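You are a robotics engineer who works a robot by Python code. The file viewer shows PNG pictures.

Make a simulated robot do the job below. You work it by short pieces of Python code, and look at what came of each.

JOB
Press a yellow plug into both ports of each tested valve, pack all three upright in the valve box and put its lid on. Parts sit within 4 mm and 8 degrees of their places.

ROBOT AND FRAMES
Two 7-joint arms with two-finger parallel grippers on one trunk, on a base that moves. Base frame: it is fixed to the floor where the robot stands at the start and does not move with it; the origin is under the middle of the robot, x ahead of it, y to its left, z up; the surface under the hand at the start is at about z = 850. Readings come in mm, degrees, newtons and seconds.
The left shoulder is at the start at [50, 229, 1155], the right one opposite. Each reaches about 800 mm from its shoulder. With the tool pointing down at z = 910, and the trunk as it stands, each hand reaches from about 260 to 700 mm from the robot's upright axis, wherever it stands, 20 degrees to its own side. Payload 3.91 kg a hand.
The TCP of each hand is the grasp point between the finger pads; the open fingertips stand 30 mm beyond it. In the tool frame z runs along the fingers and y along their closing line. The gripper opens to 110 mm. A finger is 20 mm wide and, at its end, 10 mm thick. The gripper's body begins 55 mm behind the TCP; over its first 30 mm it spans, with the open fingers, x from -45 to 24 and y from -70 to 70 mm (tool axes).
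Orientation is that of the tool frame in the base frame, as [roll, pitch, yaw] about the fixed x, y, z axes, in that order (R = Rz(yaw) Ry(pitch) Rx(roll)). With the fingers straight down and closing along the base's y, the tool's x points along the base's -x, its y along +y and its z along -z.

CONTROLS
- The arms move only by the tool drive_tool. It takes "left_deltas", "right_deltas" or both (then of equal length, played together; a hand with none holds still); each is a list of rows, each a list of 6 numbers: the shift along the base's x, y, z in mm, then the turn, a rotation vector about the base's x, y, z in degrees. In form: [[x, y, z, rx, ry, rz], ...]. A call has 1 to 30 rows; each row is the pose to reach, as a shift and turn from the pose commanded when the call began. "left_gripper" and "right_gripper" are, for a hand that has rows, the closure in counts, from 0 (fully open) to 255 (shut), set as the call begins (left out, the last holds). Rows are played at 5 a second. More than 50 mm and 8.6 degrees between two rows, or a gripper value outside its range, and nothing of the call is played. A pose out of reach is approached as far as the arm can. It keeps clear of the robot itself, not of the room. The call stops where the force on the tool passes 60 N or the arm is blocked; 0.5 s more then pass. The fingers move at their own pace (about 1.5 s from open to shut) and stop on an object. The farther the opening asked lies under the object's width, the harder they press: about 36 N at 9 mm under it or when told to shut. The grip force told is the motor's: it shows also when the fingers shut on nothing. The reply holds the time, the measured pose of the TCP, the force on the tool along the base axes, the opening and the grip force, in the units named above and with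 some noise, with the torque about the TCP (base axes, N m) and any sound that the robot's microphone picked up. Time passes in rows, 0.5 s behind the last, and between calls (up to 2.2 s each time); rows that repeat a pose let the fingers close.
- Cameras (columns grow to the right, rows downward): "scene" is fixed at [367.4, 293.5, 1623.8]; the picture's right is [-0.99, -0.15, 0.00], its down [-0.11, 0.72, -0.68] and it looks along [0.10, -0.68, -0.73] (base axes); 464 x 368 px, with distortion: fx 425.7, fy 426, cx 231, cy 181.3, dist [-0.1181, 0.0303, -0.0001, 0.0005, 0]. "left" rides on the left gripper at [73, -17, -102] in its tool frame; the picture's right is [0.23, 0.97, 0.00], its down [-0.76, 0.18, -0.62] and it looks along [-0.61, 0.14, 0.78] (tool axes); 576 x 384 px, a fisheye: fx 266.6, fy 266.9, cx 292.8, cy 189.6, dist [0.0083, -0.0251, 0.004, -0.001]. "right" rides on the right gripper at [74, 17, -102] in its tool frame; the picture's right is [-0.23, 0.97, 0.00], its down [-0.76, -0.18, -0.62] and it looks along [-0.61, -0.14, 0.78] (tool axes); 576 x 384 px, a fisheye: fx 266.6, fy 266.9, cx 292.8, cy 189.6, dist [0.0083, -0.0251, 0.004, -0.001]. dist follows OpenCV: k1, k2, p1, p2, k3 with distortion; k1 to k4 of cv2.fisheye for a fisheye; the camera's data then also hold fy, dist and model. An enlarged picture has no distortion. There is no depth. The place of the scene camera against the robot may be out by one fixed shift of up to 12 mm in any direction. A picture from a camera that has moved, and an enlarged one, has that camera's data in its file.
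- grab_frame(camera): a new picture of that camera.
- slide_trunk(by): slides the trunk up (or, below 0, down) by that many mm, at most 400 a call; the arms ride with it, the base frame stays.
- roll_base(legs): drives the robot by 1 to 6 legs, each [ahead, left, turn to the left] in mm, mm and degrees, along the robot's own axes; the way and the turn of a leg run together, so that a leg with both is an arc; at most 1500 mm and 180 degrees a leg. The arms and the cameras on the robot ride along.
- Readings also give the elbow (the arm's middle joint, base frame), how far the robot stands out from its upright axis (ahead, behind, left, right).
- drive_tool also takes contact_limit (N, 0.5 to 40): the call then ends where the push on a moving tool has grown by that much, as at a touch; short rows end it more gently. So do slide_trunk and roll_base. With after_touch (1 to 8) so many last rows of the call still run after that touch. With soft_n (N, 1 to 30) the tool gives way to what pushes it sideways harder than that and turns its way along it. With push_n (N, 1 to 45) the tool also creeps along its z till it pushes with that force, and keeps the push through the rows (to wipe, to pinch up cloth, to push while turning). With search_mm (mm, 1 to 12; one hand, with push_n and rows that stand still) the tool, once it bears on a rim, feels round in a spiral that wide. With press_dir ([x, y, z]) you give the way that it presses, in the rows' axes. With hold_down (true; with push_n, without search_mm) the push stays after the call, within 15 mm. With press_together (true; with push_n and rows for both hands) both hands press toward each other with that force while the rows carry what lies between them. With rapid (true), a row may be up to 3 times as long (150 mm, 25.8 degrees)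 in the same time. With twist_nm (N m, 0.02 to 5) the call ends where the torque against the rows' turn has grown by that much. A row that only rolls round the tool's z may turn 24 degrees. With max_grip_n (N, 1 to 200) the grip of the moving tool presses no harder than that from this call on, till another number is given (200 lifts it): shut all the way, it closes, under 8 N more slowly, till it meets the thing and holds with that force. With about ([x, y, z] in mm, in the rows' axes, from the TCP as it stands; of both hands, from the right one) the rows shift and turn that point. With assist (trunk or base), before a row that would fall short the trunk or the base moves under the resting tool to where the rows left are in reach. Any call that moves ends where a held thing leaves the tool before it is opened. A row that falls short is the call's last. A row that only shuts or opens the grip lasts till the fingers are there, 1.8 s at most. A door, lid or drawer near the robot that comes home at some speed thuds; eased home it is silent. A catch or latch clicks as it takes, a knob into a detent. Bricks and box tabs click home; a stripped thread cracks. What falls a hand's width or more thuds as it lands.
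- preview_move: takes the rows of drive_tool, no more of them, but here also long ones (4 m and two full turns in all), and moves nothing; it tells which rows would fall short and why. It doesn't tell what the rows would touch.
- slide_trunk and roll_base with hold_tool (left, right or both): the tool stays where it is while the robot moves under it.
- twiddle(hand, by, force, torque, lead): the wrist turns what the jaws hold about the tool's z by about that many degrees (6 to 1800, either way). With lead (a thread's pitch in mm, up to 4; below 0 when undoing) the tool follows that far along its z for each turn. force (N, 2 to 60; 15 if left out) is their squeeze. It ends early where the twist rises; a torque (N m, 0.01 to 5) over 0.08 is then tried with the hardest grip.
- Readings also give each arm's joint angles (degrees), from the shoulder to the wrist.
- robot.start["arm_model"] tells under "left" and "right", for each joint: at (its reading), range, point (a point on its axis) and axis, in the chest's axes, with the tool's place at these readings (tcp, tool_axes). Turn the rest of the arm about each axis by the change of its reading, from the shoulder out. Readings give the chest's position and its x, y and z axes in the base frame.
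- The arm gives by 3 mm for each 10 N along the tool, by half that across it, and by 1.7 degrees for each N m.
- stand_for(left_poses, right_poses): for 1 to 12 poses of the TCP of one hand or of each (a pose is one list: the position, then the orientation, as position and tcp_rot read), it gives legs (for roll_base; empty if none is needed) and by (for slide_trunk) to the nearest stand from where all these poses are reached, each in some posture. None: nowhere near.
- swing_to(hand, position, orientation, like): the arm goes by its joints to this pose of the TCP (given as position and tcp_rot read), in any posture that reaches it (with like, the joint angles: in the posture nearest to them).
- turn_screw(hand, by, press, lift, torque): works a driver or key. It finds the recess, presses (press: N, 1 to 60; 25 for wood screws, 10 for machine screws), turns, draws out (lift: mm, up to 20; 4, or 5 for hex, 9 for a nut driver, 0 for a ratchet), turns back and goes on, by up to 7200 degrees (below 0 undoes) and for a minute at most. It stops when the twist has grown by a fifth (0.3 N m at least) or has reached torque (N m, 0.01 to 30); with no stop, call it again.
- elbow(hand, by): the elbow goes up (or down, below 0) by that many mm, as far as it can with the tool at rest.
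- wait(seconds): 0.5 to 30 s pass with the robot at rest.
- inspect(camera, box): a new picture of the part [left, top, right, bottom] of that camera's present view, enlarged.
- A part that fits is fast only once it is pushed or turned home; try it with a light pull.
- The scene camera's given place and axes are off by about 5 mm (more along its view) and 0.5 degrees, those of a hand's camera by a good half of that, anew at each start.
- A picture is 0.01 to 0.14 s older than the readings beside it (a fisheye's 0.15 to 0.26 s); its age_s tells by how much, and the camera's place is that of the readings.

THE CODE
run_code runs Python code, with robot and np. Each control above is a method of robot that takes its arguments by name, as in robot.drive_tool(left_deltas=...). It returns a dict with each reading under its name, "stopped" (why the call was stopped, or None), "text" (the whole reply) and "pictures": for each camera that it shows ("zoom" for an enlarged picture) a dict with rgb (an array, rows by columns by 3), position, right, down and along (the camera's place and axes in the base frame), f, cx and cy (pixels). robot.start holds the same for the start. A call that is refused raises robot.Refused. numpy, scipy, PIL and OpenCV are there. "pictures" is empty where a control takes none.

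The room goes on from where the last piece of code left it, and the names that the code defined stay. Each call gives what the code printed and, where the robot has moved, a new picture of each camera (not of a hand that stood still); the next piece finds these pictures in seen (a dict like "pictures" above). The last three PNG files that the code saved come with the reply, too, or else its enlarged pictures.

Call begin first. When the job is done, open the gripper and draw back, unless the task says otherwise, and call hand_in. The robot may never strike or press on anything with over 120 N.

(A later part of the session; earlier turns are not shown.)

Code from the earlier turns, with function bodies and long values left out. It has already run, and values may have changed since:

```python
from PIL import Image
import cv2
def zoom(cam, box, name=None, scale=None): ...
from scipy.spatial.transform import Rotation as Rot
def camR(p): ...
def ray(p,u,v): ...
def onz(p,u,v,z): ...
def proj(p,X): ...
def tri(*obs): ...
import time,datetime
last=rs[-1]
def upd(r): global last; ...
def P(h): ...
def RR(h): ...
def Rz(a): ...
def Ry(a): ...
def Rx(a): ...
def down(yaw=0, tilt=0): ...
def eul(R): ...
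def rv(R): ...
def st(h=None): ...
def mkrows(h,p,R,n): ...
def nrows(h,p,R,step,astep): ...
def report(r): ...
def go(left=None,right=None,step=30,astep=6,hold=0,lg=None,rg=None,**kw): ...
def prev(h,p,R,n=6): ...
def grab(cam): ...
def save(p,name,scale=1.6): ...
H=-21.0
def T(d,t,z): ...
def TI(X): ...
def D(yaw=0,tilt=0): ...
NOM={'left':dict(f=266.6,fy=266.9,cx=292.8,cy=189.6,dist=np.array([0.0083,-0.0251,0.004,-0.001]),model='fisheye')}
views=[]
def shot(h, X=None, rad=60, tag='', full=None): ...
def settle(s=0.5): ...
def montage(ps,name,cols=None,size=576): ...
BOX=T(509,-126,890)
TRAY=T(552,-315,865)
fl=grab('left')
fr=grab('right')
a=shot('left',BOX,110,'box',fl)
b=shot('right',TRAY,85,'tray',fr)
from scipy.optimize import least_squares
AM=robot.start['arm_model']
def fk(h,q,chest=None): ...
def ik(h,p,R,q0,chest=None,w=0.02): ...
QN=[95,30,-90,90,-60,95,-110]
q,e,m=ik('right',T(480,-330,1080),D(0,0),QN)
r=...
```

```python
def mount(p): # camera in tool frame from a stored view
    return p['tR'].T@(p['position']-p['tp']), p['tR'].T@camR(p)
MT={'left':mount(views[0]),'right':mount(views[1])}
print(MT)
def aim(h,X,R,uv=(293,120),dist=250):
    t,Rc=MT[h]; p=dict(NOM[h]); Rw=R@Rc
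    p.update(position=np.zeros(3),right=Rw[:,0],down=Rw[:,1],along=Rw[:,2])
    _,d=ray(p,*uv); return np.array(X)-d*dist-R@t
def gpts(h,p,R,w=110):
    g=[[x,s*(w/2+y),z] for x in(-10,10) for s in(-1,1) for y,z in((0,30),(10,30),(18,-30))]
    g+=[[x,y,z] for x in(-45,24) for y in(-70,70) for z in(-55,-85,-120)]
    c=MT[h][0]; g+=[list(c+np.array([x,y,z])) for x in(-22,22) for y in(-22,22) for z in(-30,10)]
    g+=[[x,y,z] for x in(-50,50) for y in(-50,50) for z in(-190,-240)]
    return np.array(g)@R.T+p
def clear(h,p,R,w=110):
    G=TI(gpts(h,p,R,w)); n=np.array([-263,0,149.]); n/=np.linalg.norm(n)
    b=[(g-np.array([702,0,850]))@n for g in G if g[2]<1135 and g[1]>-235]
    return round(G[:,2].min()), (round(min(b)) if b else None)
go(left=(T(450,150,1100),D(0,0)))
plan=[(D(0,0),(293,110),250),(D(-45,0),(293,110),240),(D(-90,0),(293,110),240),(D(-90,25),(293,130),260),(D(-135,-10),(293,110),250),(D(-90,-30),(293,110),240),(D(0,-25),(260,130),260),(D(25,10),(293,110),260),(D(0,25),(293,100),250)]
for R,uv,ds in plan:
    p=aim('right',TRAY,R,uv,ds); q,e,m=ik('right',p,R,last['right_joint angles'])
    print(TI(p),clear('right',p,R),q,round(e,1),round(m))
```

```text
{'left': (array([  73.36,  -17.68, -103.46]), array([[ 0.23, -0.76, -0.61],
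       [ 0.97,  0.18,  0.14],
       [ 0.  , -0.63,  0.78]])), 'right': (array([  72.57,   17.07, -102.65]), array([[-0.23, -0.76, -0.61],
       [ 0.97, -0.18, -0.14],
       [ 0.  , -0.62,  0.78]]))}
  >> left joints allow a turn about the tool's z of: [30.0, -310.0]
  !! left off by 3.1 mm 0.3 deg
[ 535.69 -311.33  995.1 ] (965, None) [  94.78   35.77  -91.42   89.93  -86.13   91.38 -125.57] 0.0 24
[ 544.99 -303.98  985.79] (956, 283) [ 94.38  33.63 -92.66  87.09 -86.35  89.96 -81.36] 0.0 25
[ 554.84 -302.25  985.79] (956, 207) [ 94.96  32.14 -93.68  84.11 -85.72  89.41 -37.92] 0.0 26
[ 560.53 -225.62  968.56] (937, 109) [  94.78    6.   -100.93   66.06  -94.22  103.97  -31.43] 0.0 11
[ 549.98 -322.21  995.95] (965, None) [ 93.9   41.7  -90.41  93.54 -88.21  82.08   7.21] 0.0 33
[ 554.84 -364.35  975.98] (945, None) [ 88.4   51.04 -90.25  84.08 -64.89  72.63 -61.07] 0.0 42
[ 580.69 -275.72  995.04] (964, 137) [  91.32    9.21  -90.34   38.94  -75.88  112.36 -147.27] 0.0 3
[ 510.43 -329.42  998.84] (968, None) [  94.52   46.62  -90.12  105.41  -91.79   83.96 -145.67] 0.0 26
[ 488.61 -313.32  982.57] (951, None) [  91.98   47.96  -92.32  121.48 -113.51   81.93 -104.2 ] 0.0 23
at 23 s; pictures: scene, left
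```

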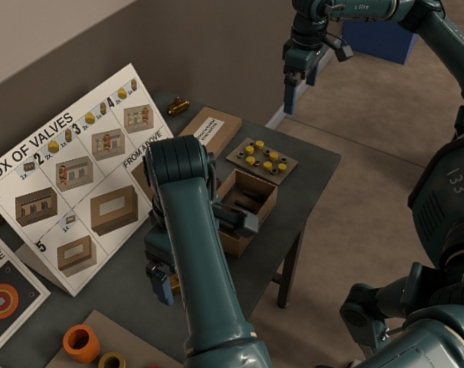

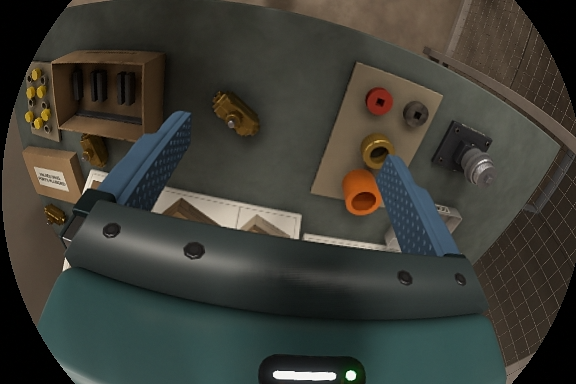

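```python
plan=[(D(0,25),(293,100),280),(D(25,10),(293,110),270),(D(0,0),(293,110),250),(D(0,-18),(260,130),270),(D(-45,0),(293,110),250),(D(-90,20),(293,130),290),(D(-135,-10),(293,110),260),(D(-90,-30),(293,110),270)]
tv=[]
for R,uv,ds in plan:
    p=aim('right',TRAY,R,uv,ds); c=clear('right',p,R); assert c[0]>=960,(c)
    go(right=(p,R)); settle(0.7)
    v=shot('right',TRAY,85,'tray'); tv.append(v); print(v['id'],mount(v)[0],rv(mount(v)[1]@MT['right'][1].T),last['right_joint angles'])
montage(tv[:4],'a.png',2); montage(tv[4:],'b.png',2)
```

```text
>> right joints allow a turn about the tool's z of: [290.0, -70.0]
2 [  73.43   15.99 -102.74] [-0.24 -0.12  0.06] [96.7, 49.3, -93.1, 126.0, -109.6, 83.3, -101.8]
  >> right joints allow a turn about the tool's z of: [310.0, -20.0]
  !! right off by 2.3 mm 0.1 deg
3 [  72.79   15.68 -102.31] [-0.17 -0.07  0.02] [96.3, 47.8, -91.2, 107.1, -90.7, 83.7, -144.9]
  >> right joints allow a turn about the tool's z of: [300.0, -40.0]
  !! right off by 2.4 mm 0.4 deg
4 [  73.94   16.45 -101.46] [-0.07 -0.07  0.04] [95.7, 35.8, -93.4, 89.7, -85.4, 90.2, -125.9]
  >> right joints allow a turn about the tool's z of: [320.0, -30.0]
  !! right off by 2.1 mm 0.4 deg
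5 [  73.17   17.42 -102.92] [ 0.08 -0.05 -0.01] [94.0, 18.7, -92.3, 59.7, -73.9, 104.1, -137.1]
  >> right joints allow a turn about the tool's z of: [250.0, -90.0]
6 [  70.98   16.51 -102.74] [-0.09  0.05  0.01] [98.3, 33.0, -96.6, 86.8, -82.7, 88.6, -81.6]
  >> right joints allow a turn about the tool's z of: [200.0, -140.0]
7 [  73.5    19.64 -102.01] [-0.12  0.   -0.12] [100.0, 6.4, -103.2, 66.0, -86.5, 100.0, -32.5]
  >> right joints allow a turn about the tool's z of: [160.0, -170.0]
  !! right off by 2.1 mm 0.2 deg
8 [  76.14   17.36 -102.91] [ 0.02 -0.07 -0.05] [98.3, 41.3, -95.0, 92.6, -84.9, 80.5, 6.2]
  >> right joints allow a turn about the tool's z of: [240.0, -110.0]
9 [  74.11   17.07 -103.43] [ 0.1  -0.18  0.1 ] [87.5, 50.8, -84.2, 83.0, -66.4, 77.9, -59.5]
at 43 s; pictures: scene, right, a.png, b.png
```

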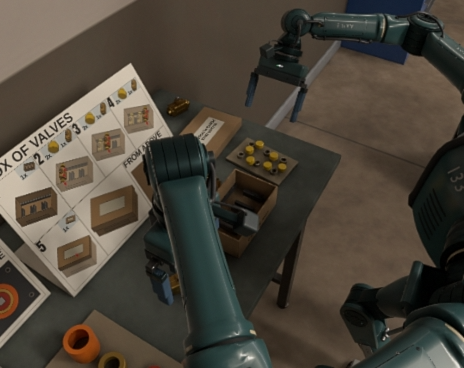

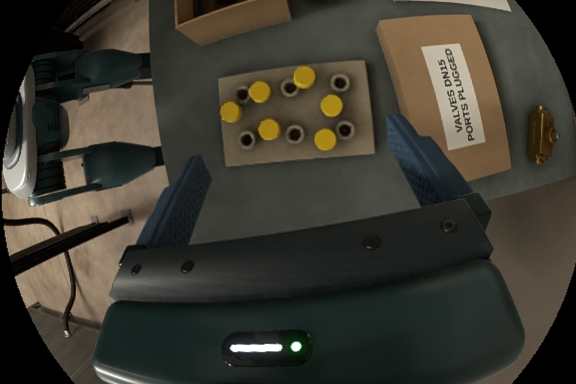

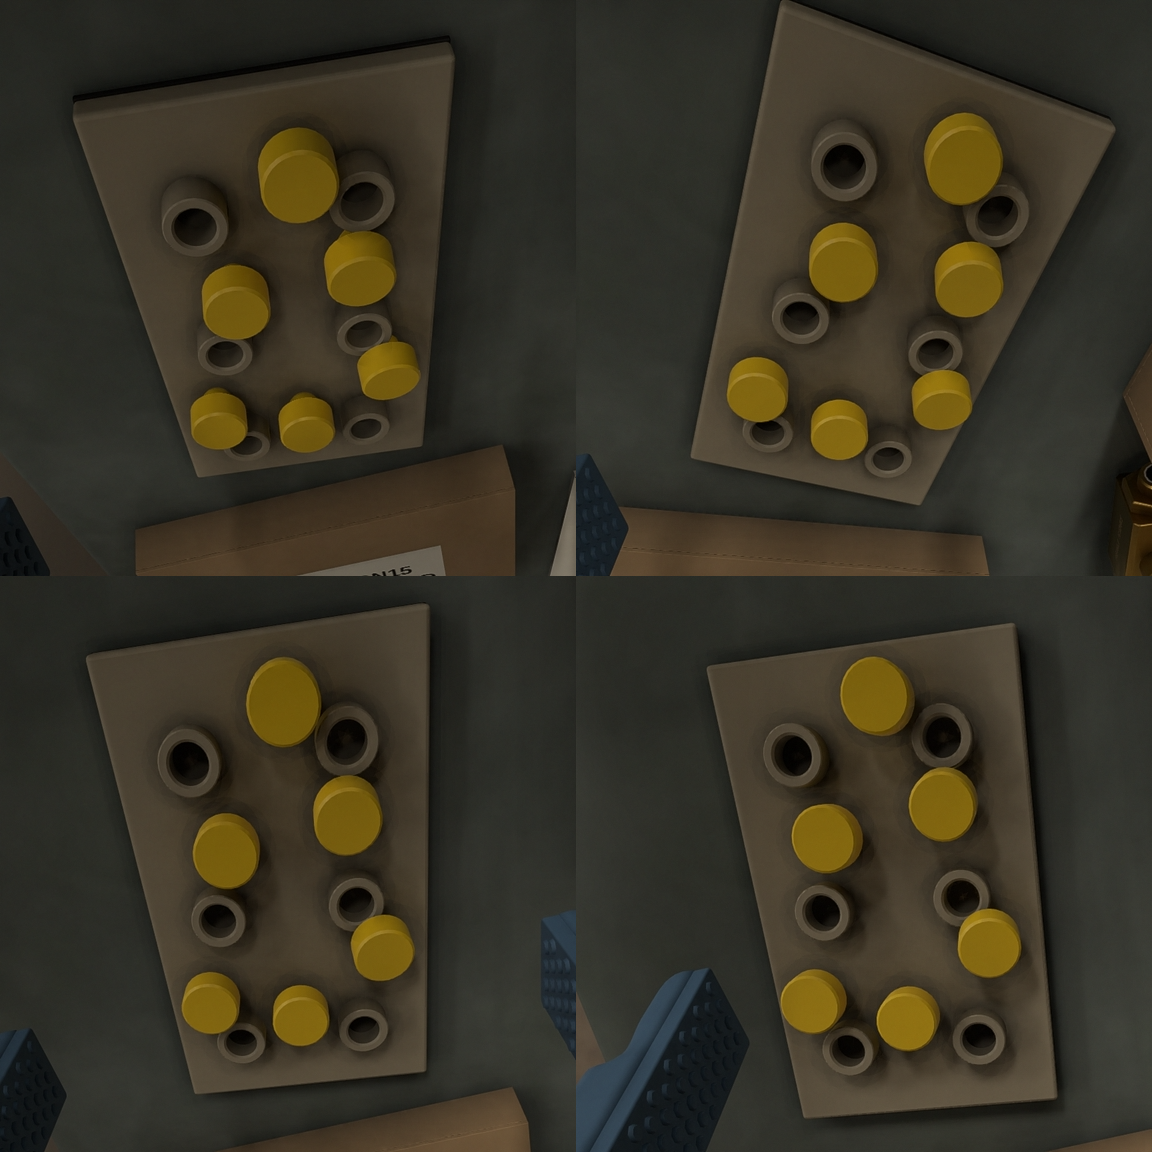

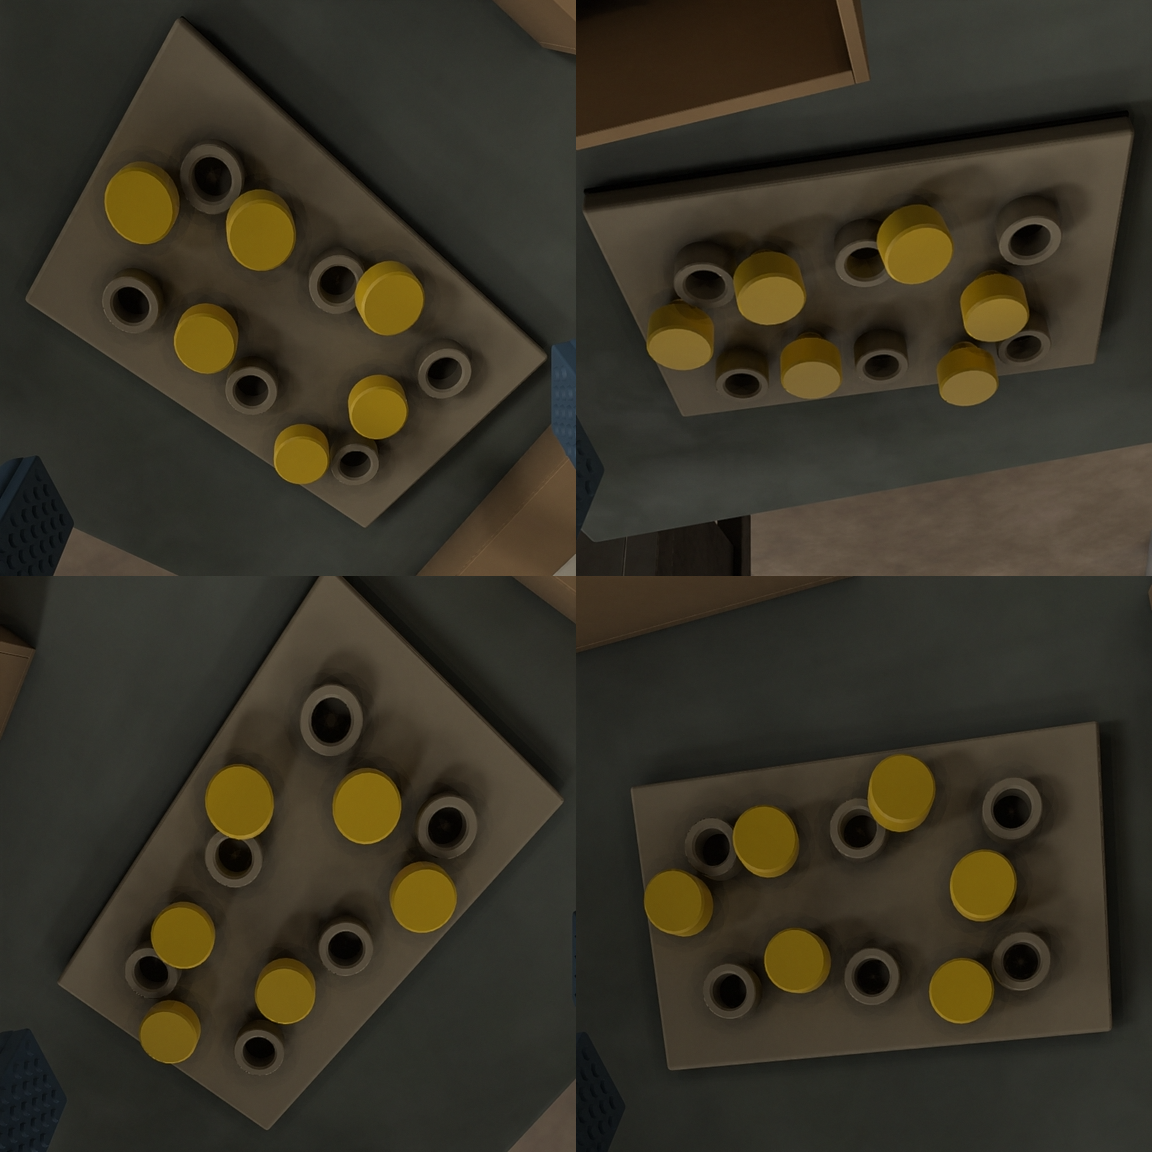

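```python
from scipy import ndimage as ndi
def yellowness(rgb):
    f=rgb.astype(float); return (np.minimum(f[...,0],f[...,1]*1.3)-f[...,2])/(f[...,0]+8)
def ycontours(p,thr=0.62,amin=300,up=3):
    y=cv2.GaussianBlur(yellowness(p['rgb']).astype(np.float32),(0,0),0.8)
    y=cv2.resize(y,None,fx=up,fy=up,interpolation=cv2.INTER_LINEAR)
    cs,_=cv2.findContours((y>thr).astype(np.uint8),cv2.RETR_EXTERNAL,cv2.CHAIN_APPROX_NONE)
    return [(c[:,0,:]+0.5)/up-0.5 for c in cs if cv2.contourArea(c)>amin*up*up]
y=yellowness(tv[0]['rgb']); print(y[180,300],y[300,235],y[250,260],y[20,20],y[520,300], tv[0]['rgb'][180,300],tv[0]['rgb'][250,260])
for v in tv:
    cs=ycontours(v); v['cs']=cs; print(v['id'],len(cs),[TI(onz(v,*c.mean(0),878))[:2].round(0).tolist() for c in cs])
```

```text
0.8189655172413793 0.8114754098360656 0.4107142857142857 0.11363636363636363 0.4225352112676056 [108  85  13] [48 39 25]
2 6 [[585.0, -317.0], [573.0, -347.0], [566.0, -285.0], [523.0, -327.0], [522.0, -289.0], [489.0, -301.0]]
3 6 [[586.0, -319.0], [567.0, -286.0], [574.0, -349.0], [522.0, -290.0], [524.0, -329.0], [489.0, -302.0]]
4 6 [[586.0, -318.0], [574.0, -348.0], [567.0, -286.0], [525.0, -328.0], [523.0, -290.0], [491.0, -301.0]]
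5 6 [[590.0, -317.0], [578.0, -346.0], [570.0, -284.0], [527.0, -326.0], [525.0, -288.0], [492.0, -300.0]]
6 6 [[577.0, -347.0], [589.0, -317.0], [527.0, -327.0], [569.0, -285.0], [525.0, -289.0], [492.0, -301.0]]
7 6 [[581.0, -334.0], [532.0, -315.0], [498.0, -292.0], [593.0, -310.0], [529.0, -282.0], [573.0, -278.0]]
8 6 [[495.0, -301.0], [529.0, -327.0], [527.0, -289.0], [580.0, -347.0], [592.0, -317.0], [572.0, -284.0]]
9 6 [[579.0, -350.0], [528.0, -329.0], [493.0, -303.0], [591.0, -319.0], [526.0, -290.0], [571.0, -286.0]]
at 43 s; pictures: none, as the robot has not moved
```

```python
ANG=np.radians(np.arange(0,360,15)); DIRS=np.c_[np.cos(ANG),np.sin(ANG)]
CA=np.radians(np.arange(0,360,5)); CC=np.c_[np.cos(CA),np.sin(CA),0*CA]
PL0=np.array([[491,-301],[525,-289],[526,-328],[569,-285],[577,-348],[588,-318]],float)
def assoc(v,pl=PL0,z=878):
    out={}
    for c in v['cs']:
        X=TI(onz(v,*c.mean(0),z))[:2]; i=int(np.argmin(np.linalg.norm(pl-X,axis=1)))
        if np.linalg.norm(pl[i]-X)<18: out[i]=(c@DIRS.T).max(0)
    return out
for v in tv: v['sup']=assoc(v)
def withpose(v,pos,Rc):
    q={k:v[k] for k in ('f','cx','cy','fy','dist','model') if k in v}
    q.update(position=pos,right=Rc[:,0],down=Rc[:,1],along=Rc[:,2]); return q
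def plugpts(c,ztop,g):
    r,hh,ch,rs,ls=g
    return np.vstack([c+CC*(r-ch)+[0,0,ztop],c+CC*r+[0,0,ztop-ch],c+CC*r+[0,0,ztop-hh],c+CC*rs+[0,0,ztop-hh-ls]])
def campose(v,mode,m):
    if mode=='cam': pos,Rc=v['position'],camR(v)
    else: pos,Rc=v['tp']+v['tR']@MT[v['hand']][0], v['tR']@MT[v['hand']][1]
    return pos+v['tR']@m[:3], Rc@Rot.from_rotvec(m[3:],degrees=True).as_matrix()
def resid(x,mode,vs,free=False):
    m=x[:6]; pl=x[6:18].reshape(6,2); zt=x[18]; g=x[19:24]; out=[]
    for k,v in enumerate(vs):
        pos,Rc=campose(v,mode,m)
        if free:
            e=x[24+6*k:30+6*k]; pos=pos+e[:3]; Rc=Rot.from_rotvec(e[3:],degrees=True).as_matrix()@Rc
            out.append(np.r_[e[:3]/1.0,e[3:]/0.1])
        q=withpose(v,pos,Rc)
        for i,s in v['sup'].items():
            uv=proj(q,plugpts(T(*pl[i],0),zt,g)); out.append((uv@DIRS.T).max(0)-s)
    out.append(np.r_[m[:3]/5,m[3:]/0.6,(g[3]-5.5)/1,(g[4]-10)/3])
    return np.concatenate(out)
x0=np.r_[np.zeros(6),PL0.ravel(),885,10.5,13,0.8,5.5,10]
for mode in ['cam','tcp']:
    s=least_squares(resid,x0,args=(mode,tv),loss='soft_l1'); x=s.x
    print(mode,'rms px',np.sqrt(np.mean(s.fun**2)),'mount',x[:6],'ztop',x[18],'g',x[19:24]); print(x[6:18].reshape(6,2))
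    s=least_squares(resid,np.r_[x,np.zeros(6*len(tv))],args=(mode,tv,True),loss='soft_l1'); x=s.x
    print(' free rms',np.sqrt(np.mean(s.fun**2)),'mount',x[:6],'ztop',x[18],'g',x[19:24]); print(x[24:].reshape(-1,6))
```

```text
cam rms px 2.4529052385763643 mount [ 3.82  7.01 -5.35 -0.67 -1.4   0.47] ztop 876.7768161717288 g [10.78  8.55  0.    5.91  7.21]
[[ 490.44 -299.85]
 [ 525.21 -287.93]
 [ 526.58 -328.24]
 [ 572.49 -284.32]
 [ 579.13 -350.56]
 [ 592.53 -319.15]]
 free rms 1.2804247410473057 mount [ 3.52  0.27 -0.79 -0.72  0.25 -0.55] ztop 876.7779587937612 g [10.34  9.16 -0.28  5.15  6.01]
[[-0.15 -0.36 -1.1  -0.03  0.09  0.14]
 [ 0.1  -0.18 -0.36 -0.1   0.   -0.07]
 [ 0.68 -0.1   0.59  0.02 -0.08  0.07]
 [-0.79 -0.18  0.44  0.01  0.03  0.05]
 [ 0.42  0.61  0.75  0.04 -0.02 -0.02]
 [-0.41  1.07  1.7  -0.13  0.1  -0.07]
 [-0.55 -1.01 -0.74 -0.05 -0.03 -0.07]
 [ 0.72  0.27 -0.98  0.01  0.   -0.04]]
tcp rms px 2.492537406359708 mount [ 3.78  0.16 -4.15 -0.14  0.23 -0.43] ztop 875.7201101970954 g [10.42  9.13 -0.42  5.35  6.25]
[[ 489.6  -301.4 ]
 [ 523.67 -288.6 ]
 [ 526.18 -328.58]
 [ 570.35 -283.79]
 [ 578.7  -349.22]
 [ 591.08 -317.87]]
 free rms 1.2760023156703346 mount [ 4.2  -0.05  1.   -0.73  0.23 -0.43] ztop 876.768184881446 g [10.25  9.08 -0.29  5.19  5.86]
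[[-0.47  0.05 -0.76 -0.    0.05  0.14]
 [ 0.61 -0.01 -0.47 -0.05 -0.   -0.09]
 [-0.03  0.32 -0.3   0.04 -0.03  0.03]
 [-0.76  0.07  0.53  0.01  0.03  0.08]
 [ 0.43 -1.    0.65  0.   -0.02 -0.03]
 [ 0.89 -0.07  1.1  -0.15  0.07  0.03]
 [ 0.11  0.04 -0.06 -0.   -0.06 -0.03]
 [-0.81  0.33 -0.41  0.02  0.09 -0.07]]
at 43 s; pictures: none, as the robot has not moved
```

```python
def overlay(p,ptsets,scale=2,crop=None,cols=None):
    im=cv2.resize(p['rgb'],None,fx=scale,fy=scale,interpolation=cv2.INTER_CUBIC)
    im=np.clip(im.astype(float)*1.6,0,255).astype(np.uint8)
    cols=cols or [(255,0,0),(0,255,255),(0,255,0),(255,0,255),(80,80,255)]
    for j,ps in enumerate(ptsets):
        for u,v in np.atleast_2d(ps):
            a,b=int(round((u+.5)*scale-.5)),int(round((v+.5)*scale-.5))
            if 0<=a<im.shape[1] and 0<=b<im.shape[0]: im[b:b+2,a:a+2]=cols[j%len(cols)]
    return im
for k,nm in ((0,'a.png'),(5,'b.png'),(2,'c.png')):
    v=tv[k]; pos,Rc=campose(v,'tcp',x[:6]); e=x[24+6*k:30+6*k]; q=withpose(v,pos+e[:3],Rot.from_rotvec(e[3:],degrees=True).as_matrix()@Rc)
    M=np.vstack([proj(q,plugpts(T(*c,0),x[18],x[19:24])) for c in x[6:18].reshape(6,2)])
    Image.fromarray(overlay(v,[np.vstack(v['cs'])[::6],M])).save(nm)
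```

```text
at 43 s; pictures: a.png, b.png, c.png
```

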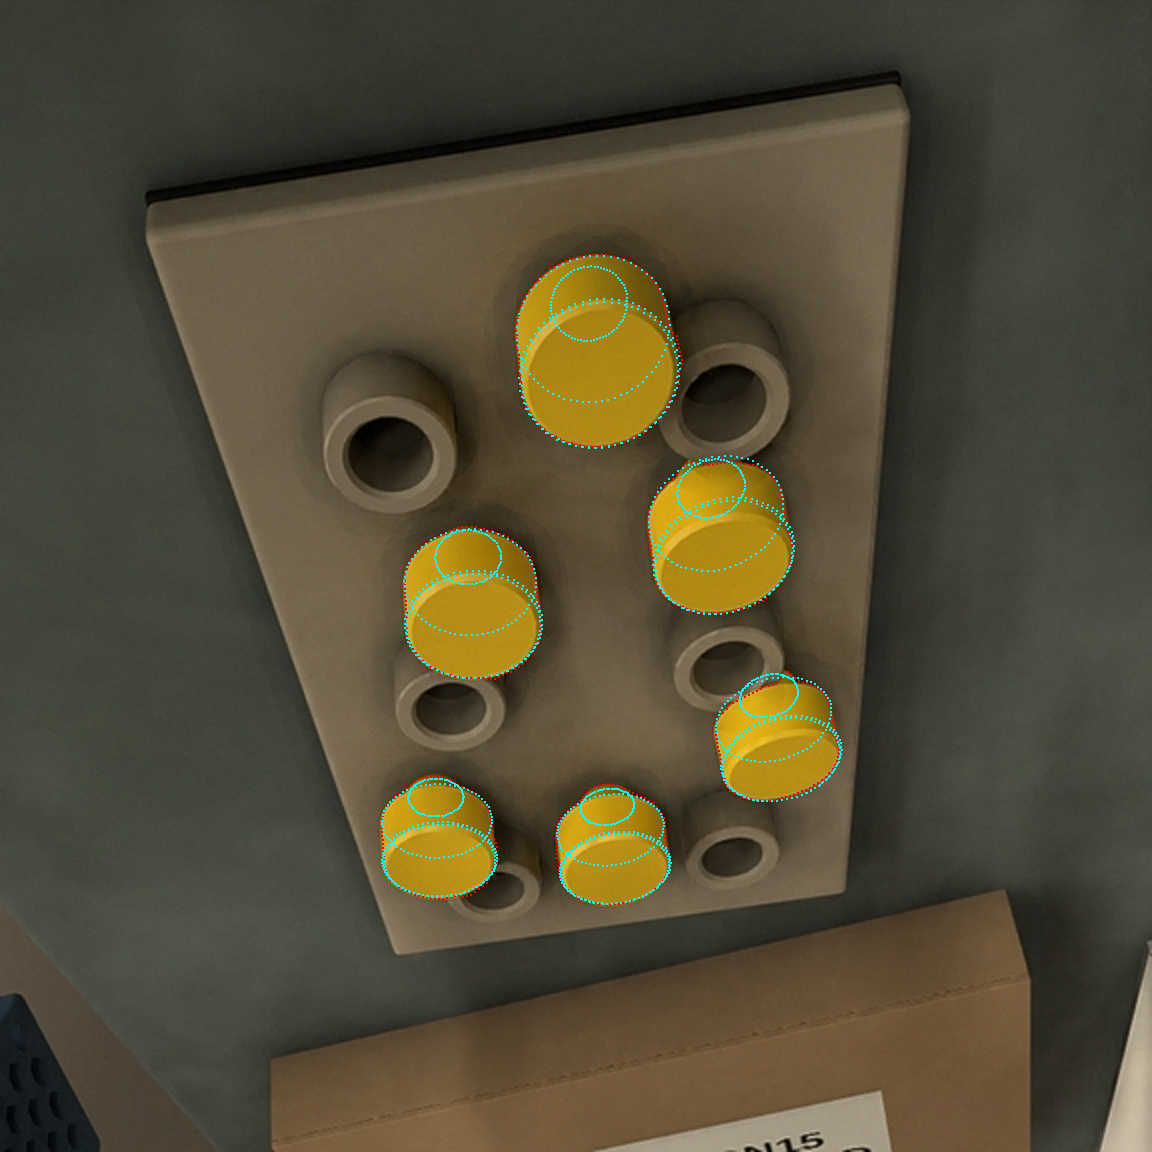

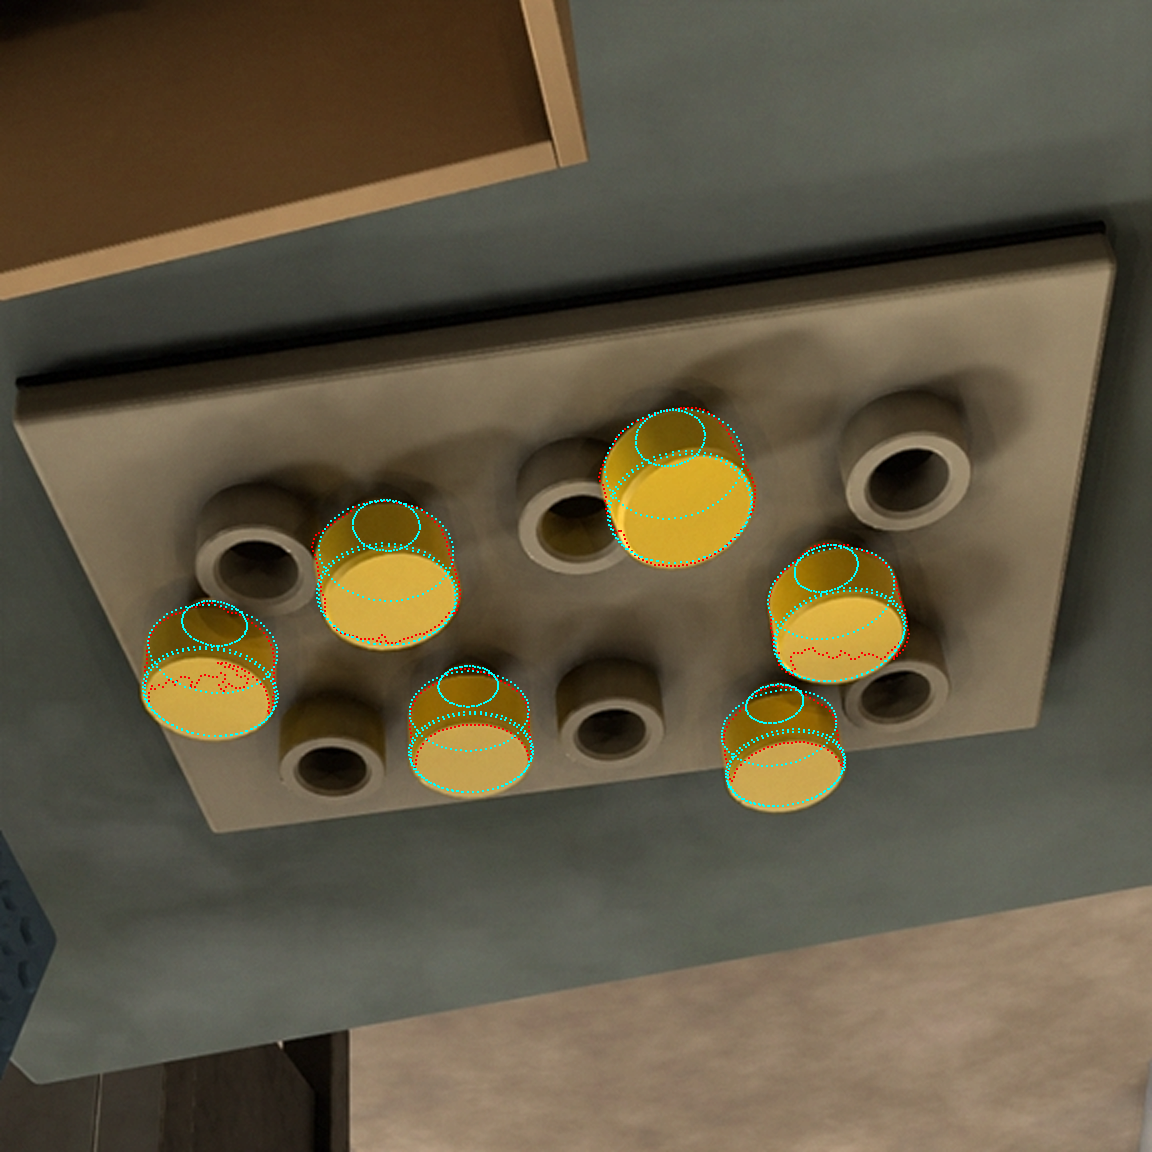

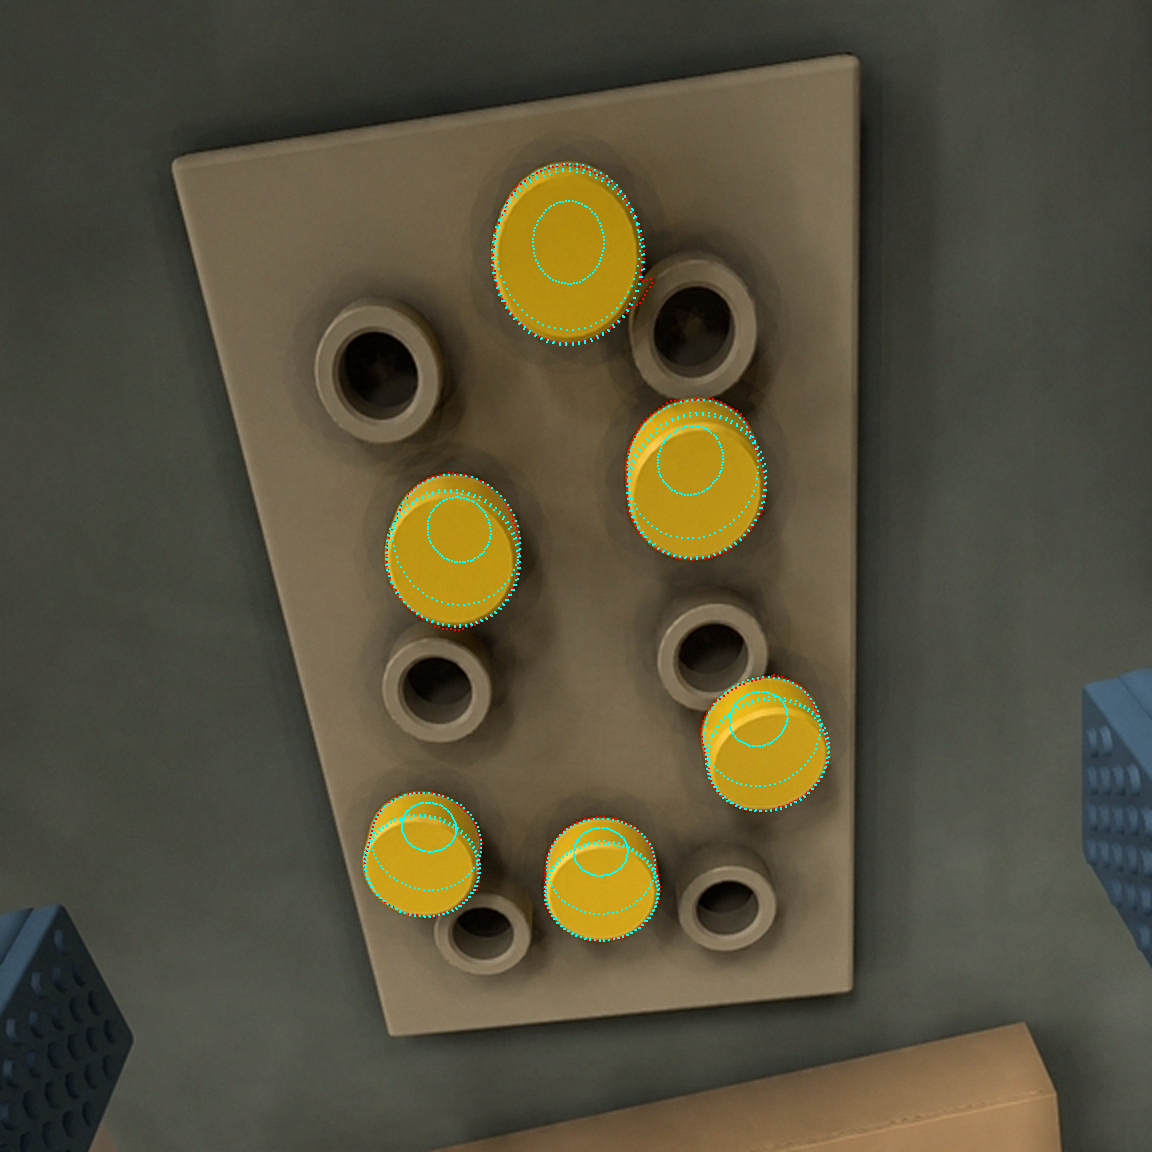

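```python
def chan(v,kind):
    key='ch_'+kind
    if key not in v:
        f=v['rgb'].astype(np.float32)
        c={'y':lambda:(f[...,0]+f[...,1])/2-f[...,2]*1.5,'l':lambda:np.sqrt(f.mean(2)+1)*12,'rgb':lambda:np.sqrt(f+1)*12}[kind]()
        v[key]=cv2.GaussianBlur(c,(0,0),0.9)
    return v[key]
def esearch(v,kind,uv,nr,rng,pol=0):
    # pol=-1: value falls along the normal
    im=chan(v,kind); s=np.arange(-rng-1,rng+1.01,0.25)
    X=uv[:,None,:]+s[None,:,None]*nr[:,None,:]; tg=np.c_[-nr[:,1],nr[:,0]]
    prof=0
    for o in(-1.5,0,1.5):
        Y=(X+o*tg[:,None,:]).astype(np.float32)
        prof=prof+cv2.remap(im,Y[...,0],Y[...,1],cv2.INTER_LINEAR,borderMode=cv2.BORDER_REPLICATE)/3
    g=(prof[:,8:]-prof[:,:-8])/2; ss=s[4:-4]
    g=np.linalg.norm(g,axis=2) if g.ndim==3 else (np.abs(g) if pol==0 else g*pol)
    gw=g*np.exp(-0.5*(ss/(rng*1.2))**2)
    i=gw.argmax(1); k=np.arange(len(uv)); i2=np.clip(i,1,len(ss)-2)
    a,b,c=g[k,i2-1],g[k,i2],g[k,i2+1]; den=a-2*b+c
    off=ss[i2]+0.25*np.clip(np.where(den<-1e-6,0.5*(a-c)/np.where(den<-1e-6,den,-1),0),-1,1)
    Hh,W=im.shape[:2]
    ok=(i>0)&(i<len(ss)-1)&(uv[:,0]>3)&(uv[:,0]<W-4)&(uv[:,1]>3)&(uv[:,1]<Hh-4)
    return uv+off[:,None]*nr, np.where(ok,b,0)
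def hullsamples(uv,n=40):
    h=cv2.convexHull(uv.astype(np.float32))[:,0,:].astype(float); h=np.vstack([h,h[:1]])
    L=np.r_[0,np.cumsum(np.linalg.norm(np.diff(h,axis=0),axis=1))]; s=(np.arange(n)+.5)/n*L[-1]
    j=np.searchsorted(L,s)-1; t=(h[j+1]-h[j]); t/=np.linalg.norm(t,axis=1)[:,None]+1e-9
    pts=np.c_[np.interp(s,L,h[:,0]),np.interp(s,L,h[:,1])]; nr=np.c_[t[:,1],-t[:,0]]
    nr*=np.sign(((pts-h.mean(0))*nr).sum(1))[:,None]
    return pts,nr
# mean mount as the pictures give it
def meanmount(h):
    ms=[mount(v) for v in views if v['hand']==h]
    return np.mean([m[0] for m in ms],0), Rot.from_matrix([m[1] for m in ms]).mean().as_matrix()
MT['right']=meanmount('right'); print(MT['right'][0])
def toolpose(v):
    t,Rc=MT[v['hand']]; R2=camR(v)@Rc.T; R=Rot.from_matrix([R2,v['tR']]).mean().as_matrix()
    return (v['tp']+v['position']-R@t)/2,R
def campose2(v,m,e=None):
    p,R=toolpose(v); t,Rc=MT[v['hand']]
    if e is not None: p=p+e[:3]; R=Rot.from_rotvec(e[3:],degrees=True).as_matrix()@R
    return withpose(v,p+R@(t+m[:3]),R@Rc@Rot.from_rotvec(m[3:],degrees=True).as_matrix())
def headpts(c,ztop,g):
    r,hh,ch=g
    return np.vstack([c+CC*(r-ch)+[0,0,ztop],c+CC*r+[0,0,ztop-ch],c+CC*r+[0,0,ztop-hh+ch],c+CC*(r-ch)+[0,0,ztop-hh]])
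def trayfit(vs,x,its=(6,3,2)):
    # x: mountR(6) mountL(6) plugs(12) ztop g(3) + 6 per view
    def cams(x): return [campose2(v,x[:6] if v['hand']=='right' else x[6:12],x[28+6*k:34+6*k]) for k,v in enumerate(vs)]
    for rng in its:
        obs=[]
        for k,(v,q) in enumerate(zip(vs,cams(x))):
            for i in range(6):
                pts,nr=hullsamples(proj(q,headpts(T(*x[12+2*i:14+2*i],0),x[24],x[25:28])),32)
                e,s=esearch(v,'y',pts,nr,rng,-1); ok=s>4
                if ok.sum()>5: obs.append((k,i,nr[ok],(e[ok]*nr[ok]).sum(1)))
        def f(x):
            qs=cams(x); Hp=[headpts(T(*x[12+2*i:14+2*i],0),x[24],x[25:28]) for i in range(6)]
            o=[((proj(qs[k],Hp[i])@nr.T).max(0)-d)/0.7 for k,i,nr,d in obs]
            E=x[28:].reshape(-1,6)
            return np.concatenate(o+[(E[:,:3]/0.5).ravel(),(E[:,3:]/0.07).ravel(),x[:3]/4,x[3:6]/0.5,x[6:9]/4,x[9:12]/0.5,[(x[27]-0.8)/0.1]])
        nob=sum(len(o[3]) for o in obs)
        def loss(z):
            rho=np.array([z,np.ones_like(z),np.zeros_like(z)]); t=1+z[:nob]
            rho[0,:nob]=np.log(t); rho[1,:nob]=1/t; rho[2,:nob]=-1/t**2; return rho
        s=least_squares(f,x,loss=loss,max_nfev=15,x_scale='jac'); x=s.x
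        print('med px',np.median(np.abs(s.fun[:nob]))*.7,nob)
    return x,s
xt=np.r_[4,0,0,-.7,.2,-.4,np.zeros(6),x[6:18],877.3,10.2,10.5,0.8,np.zeros(6*len(tv))]
t0=time.time(); xt,s=trayfit(tv,xt,(8,4,2)); print(time.time()-t0)
print(xt[:6],xt[24:28]); print(xt[12:24].reshape(6,2)); print(xt[28:].reshape(-1,6))
print('sd',np.sqrt(np.diag(np.linalg.inv(s.jac.T@s.jac)))[:28])
```

```text
[  73.4    17.02 -102.57]
med px 0.26162543649456893 1534
med px 0.23637041290404426 1532
med px 0.2306747470832136 1526
27.433276176452637
[ 2.63  1.02 -2.04 -0.41 -0.11 -0.02] [877.84  10.37  11.     0.8 ]
[[ 490.79 -301.37]
 [ 525.   -288.99]
 [ 526.85 -328.6 ]
 [ 571.25 -284.49]
 [ 578.64 -349.61]
 [ 591.36 -318.28]]
[[-0.77  0.26 -0.25  0.03  0.06  0.07]
 [ 0.17 -0.62  0.07 -0.04  0.02 -0.03]
 [ 0.55  0.19  0.25  0.01 -0.01  0.02]
 [-0.28  0.12  0.37 -0.02  0.01  0.04]
 [ 0.39  0.03  0.29 -0.03 -0.03  0.  ]
 [-0.04 -0.3   0.43 -0.04  0.07  0.04]
 [ 0.2  -0.13 -0.33 -0.03 -0.04 -0.07]
 [-0.23  0.45 -0.82  0.    0.04 -0.07]]
sd [0.89 0.56 2.19 0.07 0.14 0.14 4.   4.   4.   0.5  0.5  0.5  0.55 0.31 0.33 0.3  0.32 0.29 0.31 0.32 0.34 0.42 0.41 0.29 0.67 0.09 0.22 0.1 ]
at 43 s; pictures: none, as the robot has not moved
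```

```python
go(right=(T(480,-380,1080),D(0,0)))
plan=[(D(0,20),(293,100),290),(D(-25,0),(293,100),270),(D(0,-12),(293,100),270),(D(45,0),(293,100),270),(D(90,20),(293,110),300),(D(90,-25),(293,100),270),(D(130,-20),(293,100),280),(D(-20,25),(293,60),270)]
for R,uv,ds in plan:
    p=aim('left',BOX,R,uv,ds); q,e,m=ik('left',p,R,last['left_joint angles'])
    print(TI(p),clear('left',p,R),q,round(e,1),round(m))
```

```text
>> right joints allow a turn about the tool's z of: [300.0, -40.0]
[ 430.8  -129.92 1042.19] (1011, 301) [108.23  20.29 -95.38 115.21 -94.08  85.2  -85.08] 0.0 29
[ 494.48 -121.91 1040.92] (1011, 228) [ 104.8    17.04  -96.06   87.79  -75.82   88.95 -135.4 ] 0.0 26
[ 525.81 -128.43 1040.72] (1009, 221) [ 102.34    9.01  -97.02   66.09  -66.82   97.03 -123.25] 0.0 18
[ 500.19 -138.25 1040.92] (1011, 209) [ 108.12   13.28 -100.87   84.14  -71.76   85.55  -66.81] 0.0 29
[ 516.05 -218.75 1042.71] (1011, 185) [ 107.56  -16.93 -107.27   49.02  -72.11  102.58  -28.78] 0.0 6
[ 511.43  -75.72 1033.07] (1002, 184) [ 107.03   35.49 -104.38   95.1   -61.73   64.04  -37.14] 0.0 43
[ 487.15  -95.02 1046.88] (1015, 217) [107.68  33.42 -98.32 107.54 -83.54  68.72  24.1 ] 0.0 36
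[ 466.67 -103.76 1046.19] (1015, 253) [ 105.61   30.49  -94.63  116.72  -99.65   76.98 -111.66] 0.0 27
at 46 s; pictures: scene, right
```

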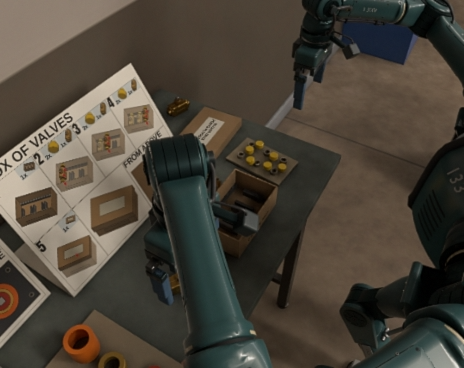

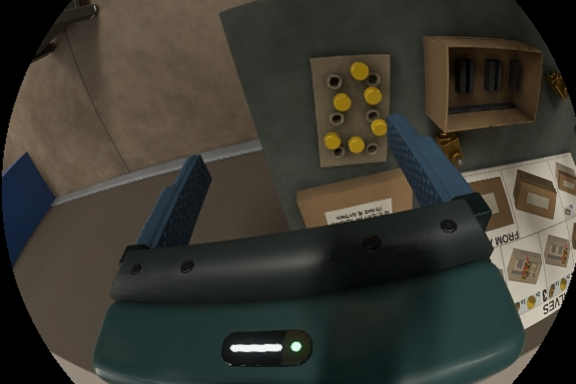

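```python
plan=[(D(-20,25),(293,80),270),(D(0,25),(293,100),270),(D(-25,0),(293,100),260),(D(0,-12),(293,100),260),(D(45,0),(293,100),260),(D(80,12),(293,110),280),(D(90,-25),(293,100),260),(D(130,-20),(293,100),270)]
bv=[]; 
for R,uv,ds in plan:
    p=aim('left',BOX,R,uv,ds); c=clear('left',p,R); assert c[0]>=960,(c)
    go(left=(p,R)); settle(0.7); f=grab('left')
    v=shot('left',BOX,115,'box',f); bv.append(v)
    v2=shot('left',None,0,'full',f); v['full']=v2
    print(v['id'],mount(v)[0],last['left_joint angles'])
montage(bv[:4],'a.png',2); montage(bv[4:],'b.png',2)
```

```text
>> left joints allow a turn about the tool's z of: [60.0, -290.0]
10 [  73.66  -17.88 -101.21] [107.2, 30.6, -98.8, 120.8, -101.2, 74.3, -106.9]
  >> left joints allow a turn about the tool's z of: [90.0, -260.0]
12 [  73.83  -17.22 -102.4 ] [106.8, 19.9, -99.7, 119.1, -103.0, 82.8, -79.7]
  >> left joints allow a turn about the tool's z of: [30.0, -330.0]
14 [  72.92  -16.34 -103.32] [101.6, 17.3, -94.6, 88.0, -78.7, 89.0, -135.4]
  >> left joints allow a turn about the tool's z of: [50.0, -310.0]
16 [  74.56  -17.8  -101.42] [99.4, 9.5, -95.1, 66.7, -70.0, 97.1, -122.5]
  >> left joints allow a turn about the tool's z of: [100.0, -260.0]
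18 [  74.65  -16.87 -100.96] [106.1, 14.0, -100.5, 84.9, -73.9, 85.3, -66.6]
  >> left joints allow a turn about the tool's z of: [140.0, -220.0]
20 [  73.37  -18.4  -102.39] [110.5, -2.8, -106.7, 71.0, -70.8, 91.2, -30.9]
  >> left joints allow a turn about the tool's z of: [140.0, -240.0]
22 [  74.03  -18.99 -103.24] [100.7, 36.3, -98.1, 96.0, -67.9, 66.4, -34.6]
  >> left joints allow a turn about the tool's z of: [190.0, -150.0]
  !! left off by 2.2 mm 0.4 deg
24 [  74.24  -15.9  -102.78] [112.9, 32.1, -107.1, 107.8, -80.4, 61.4, 23.5]
at 66 s; pictures: scene, left, a.png, b.png
```

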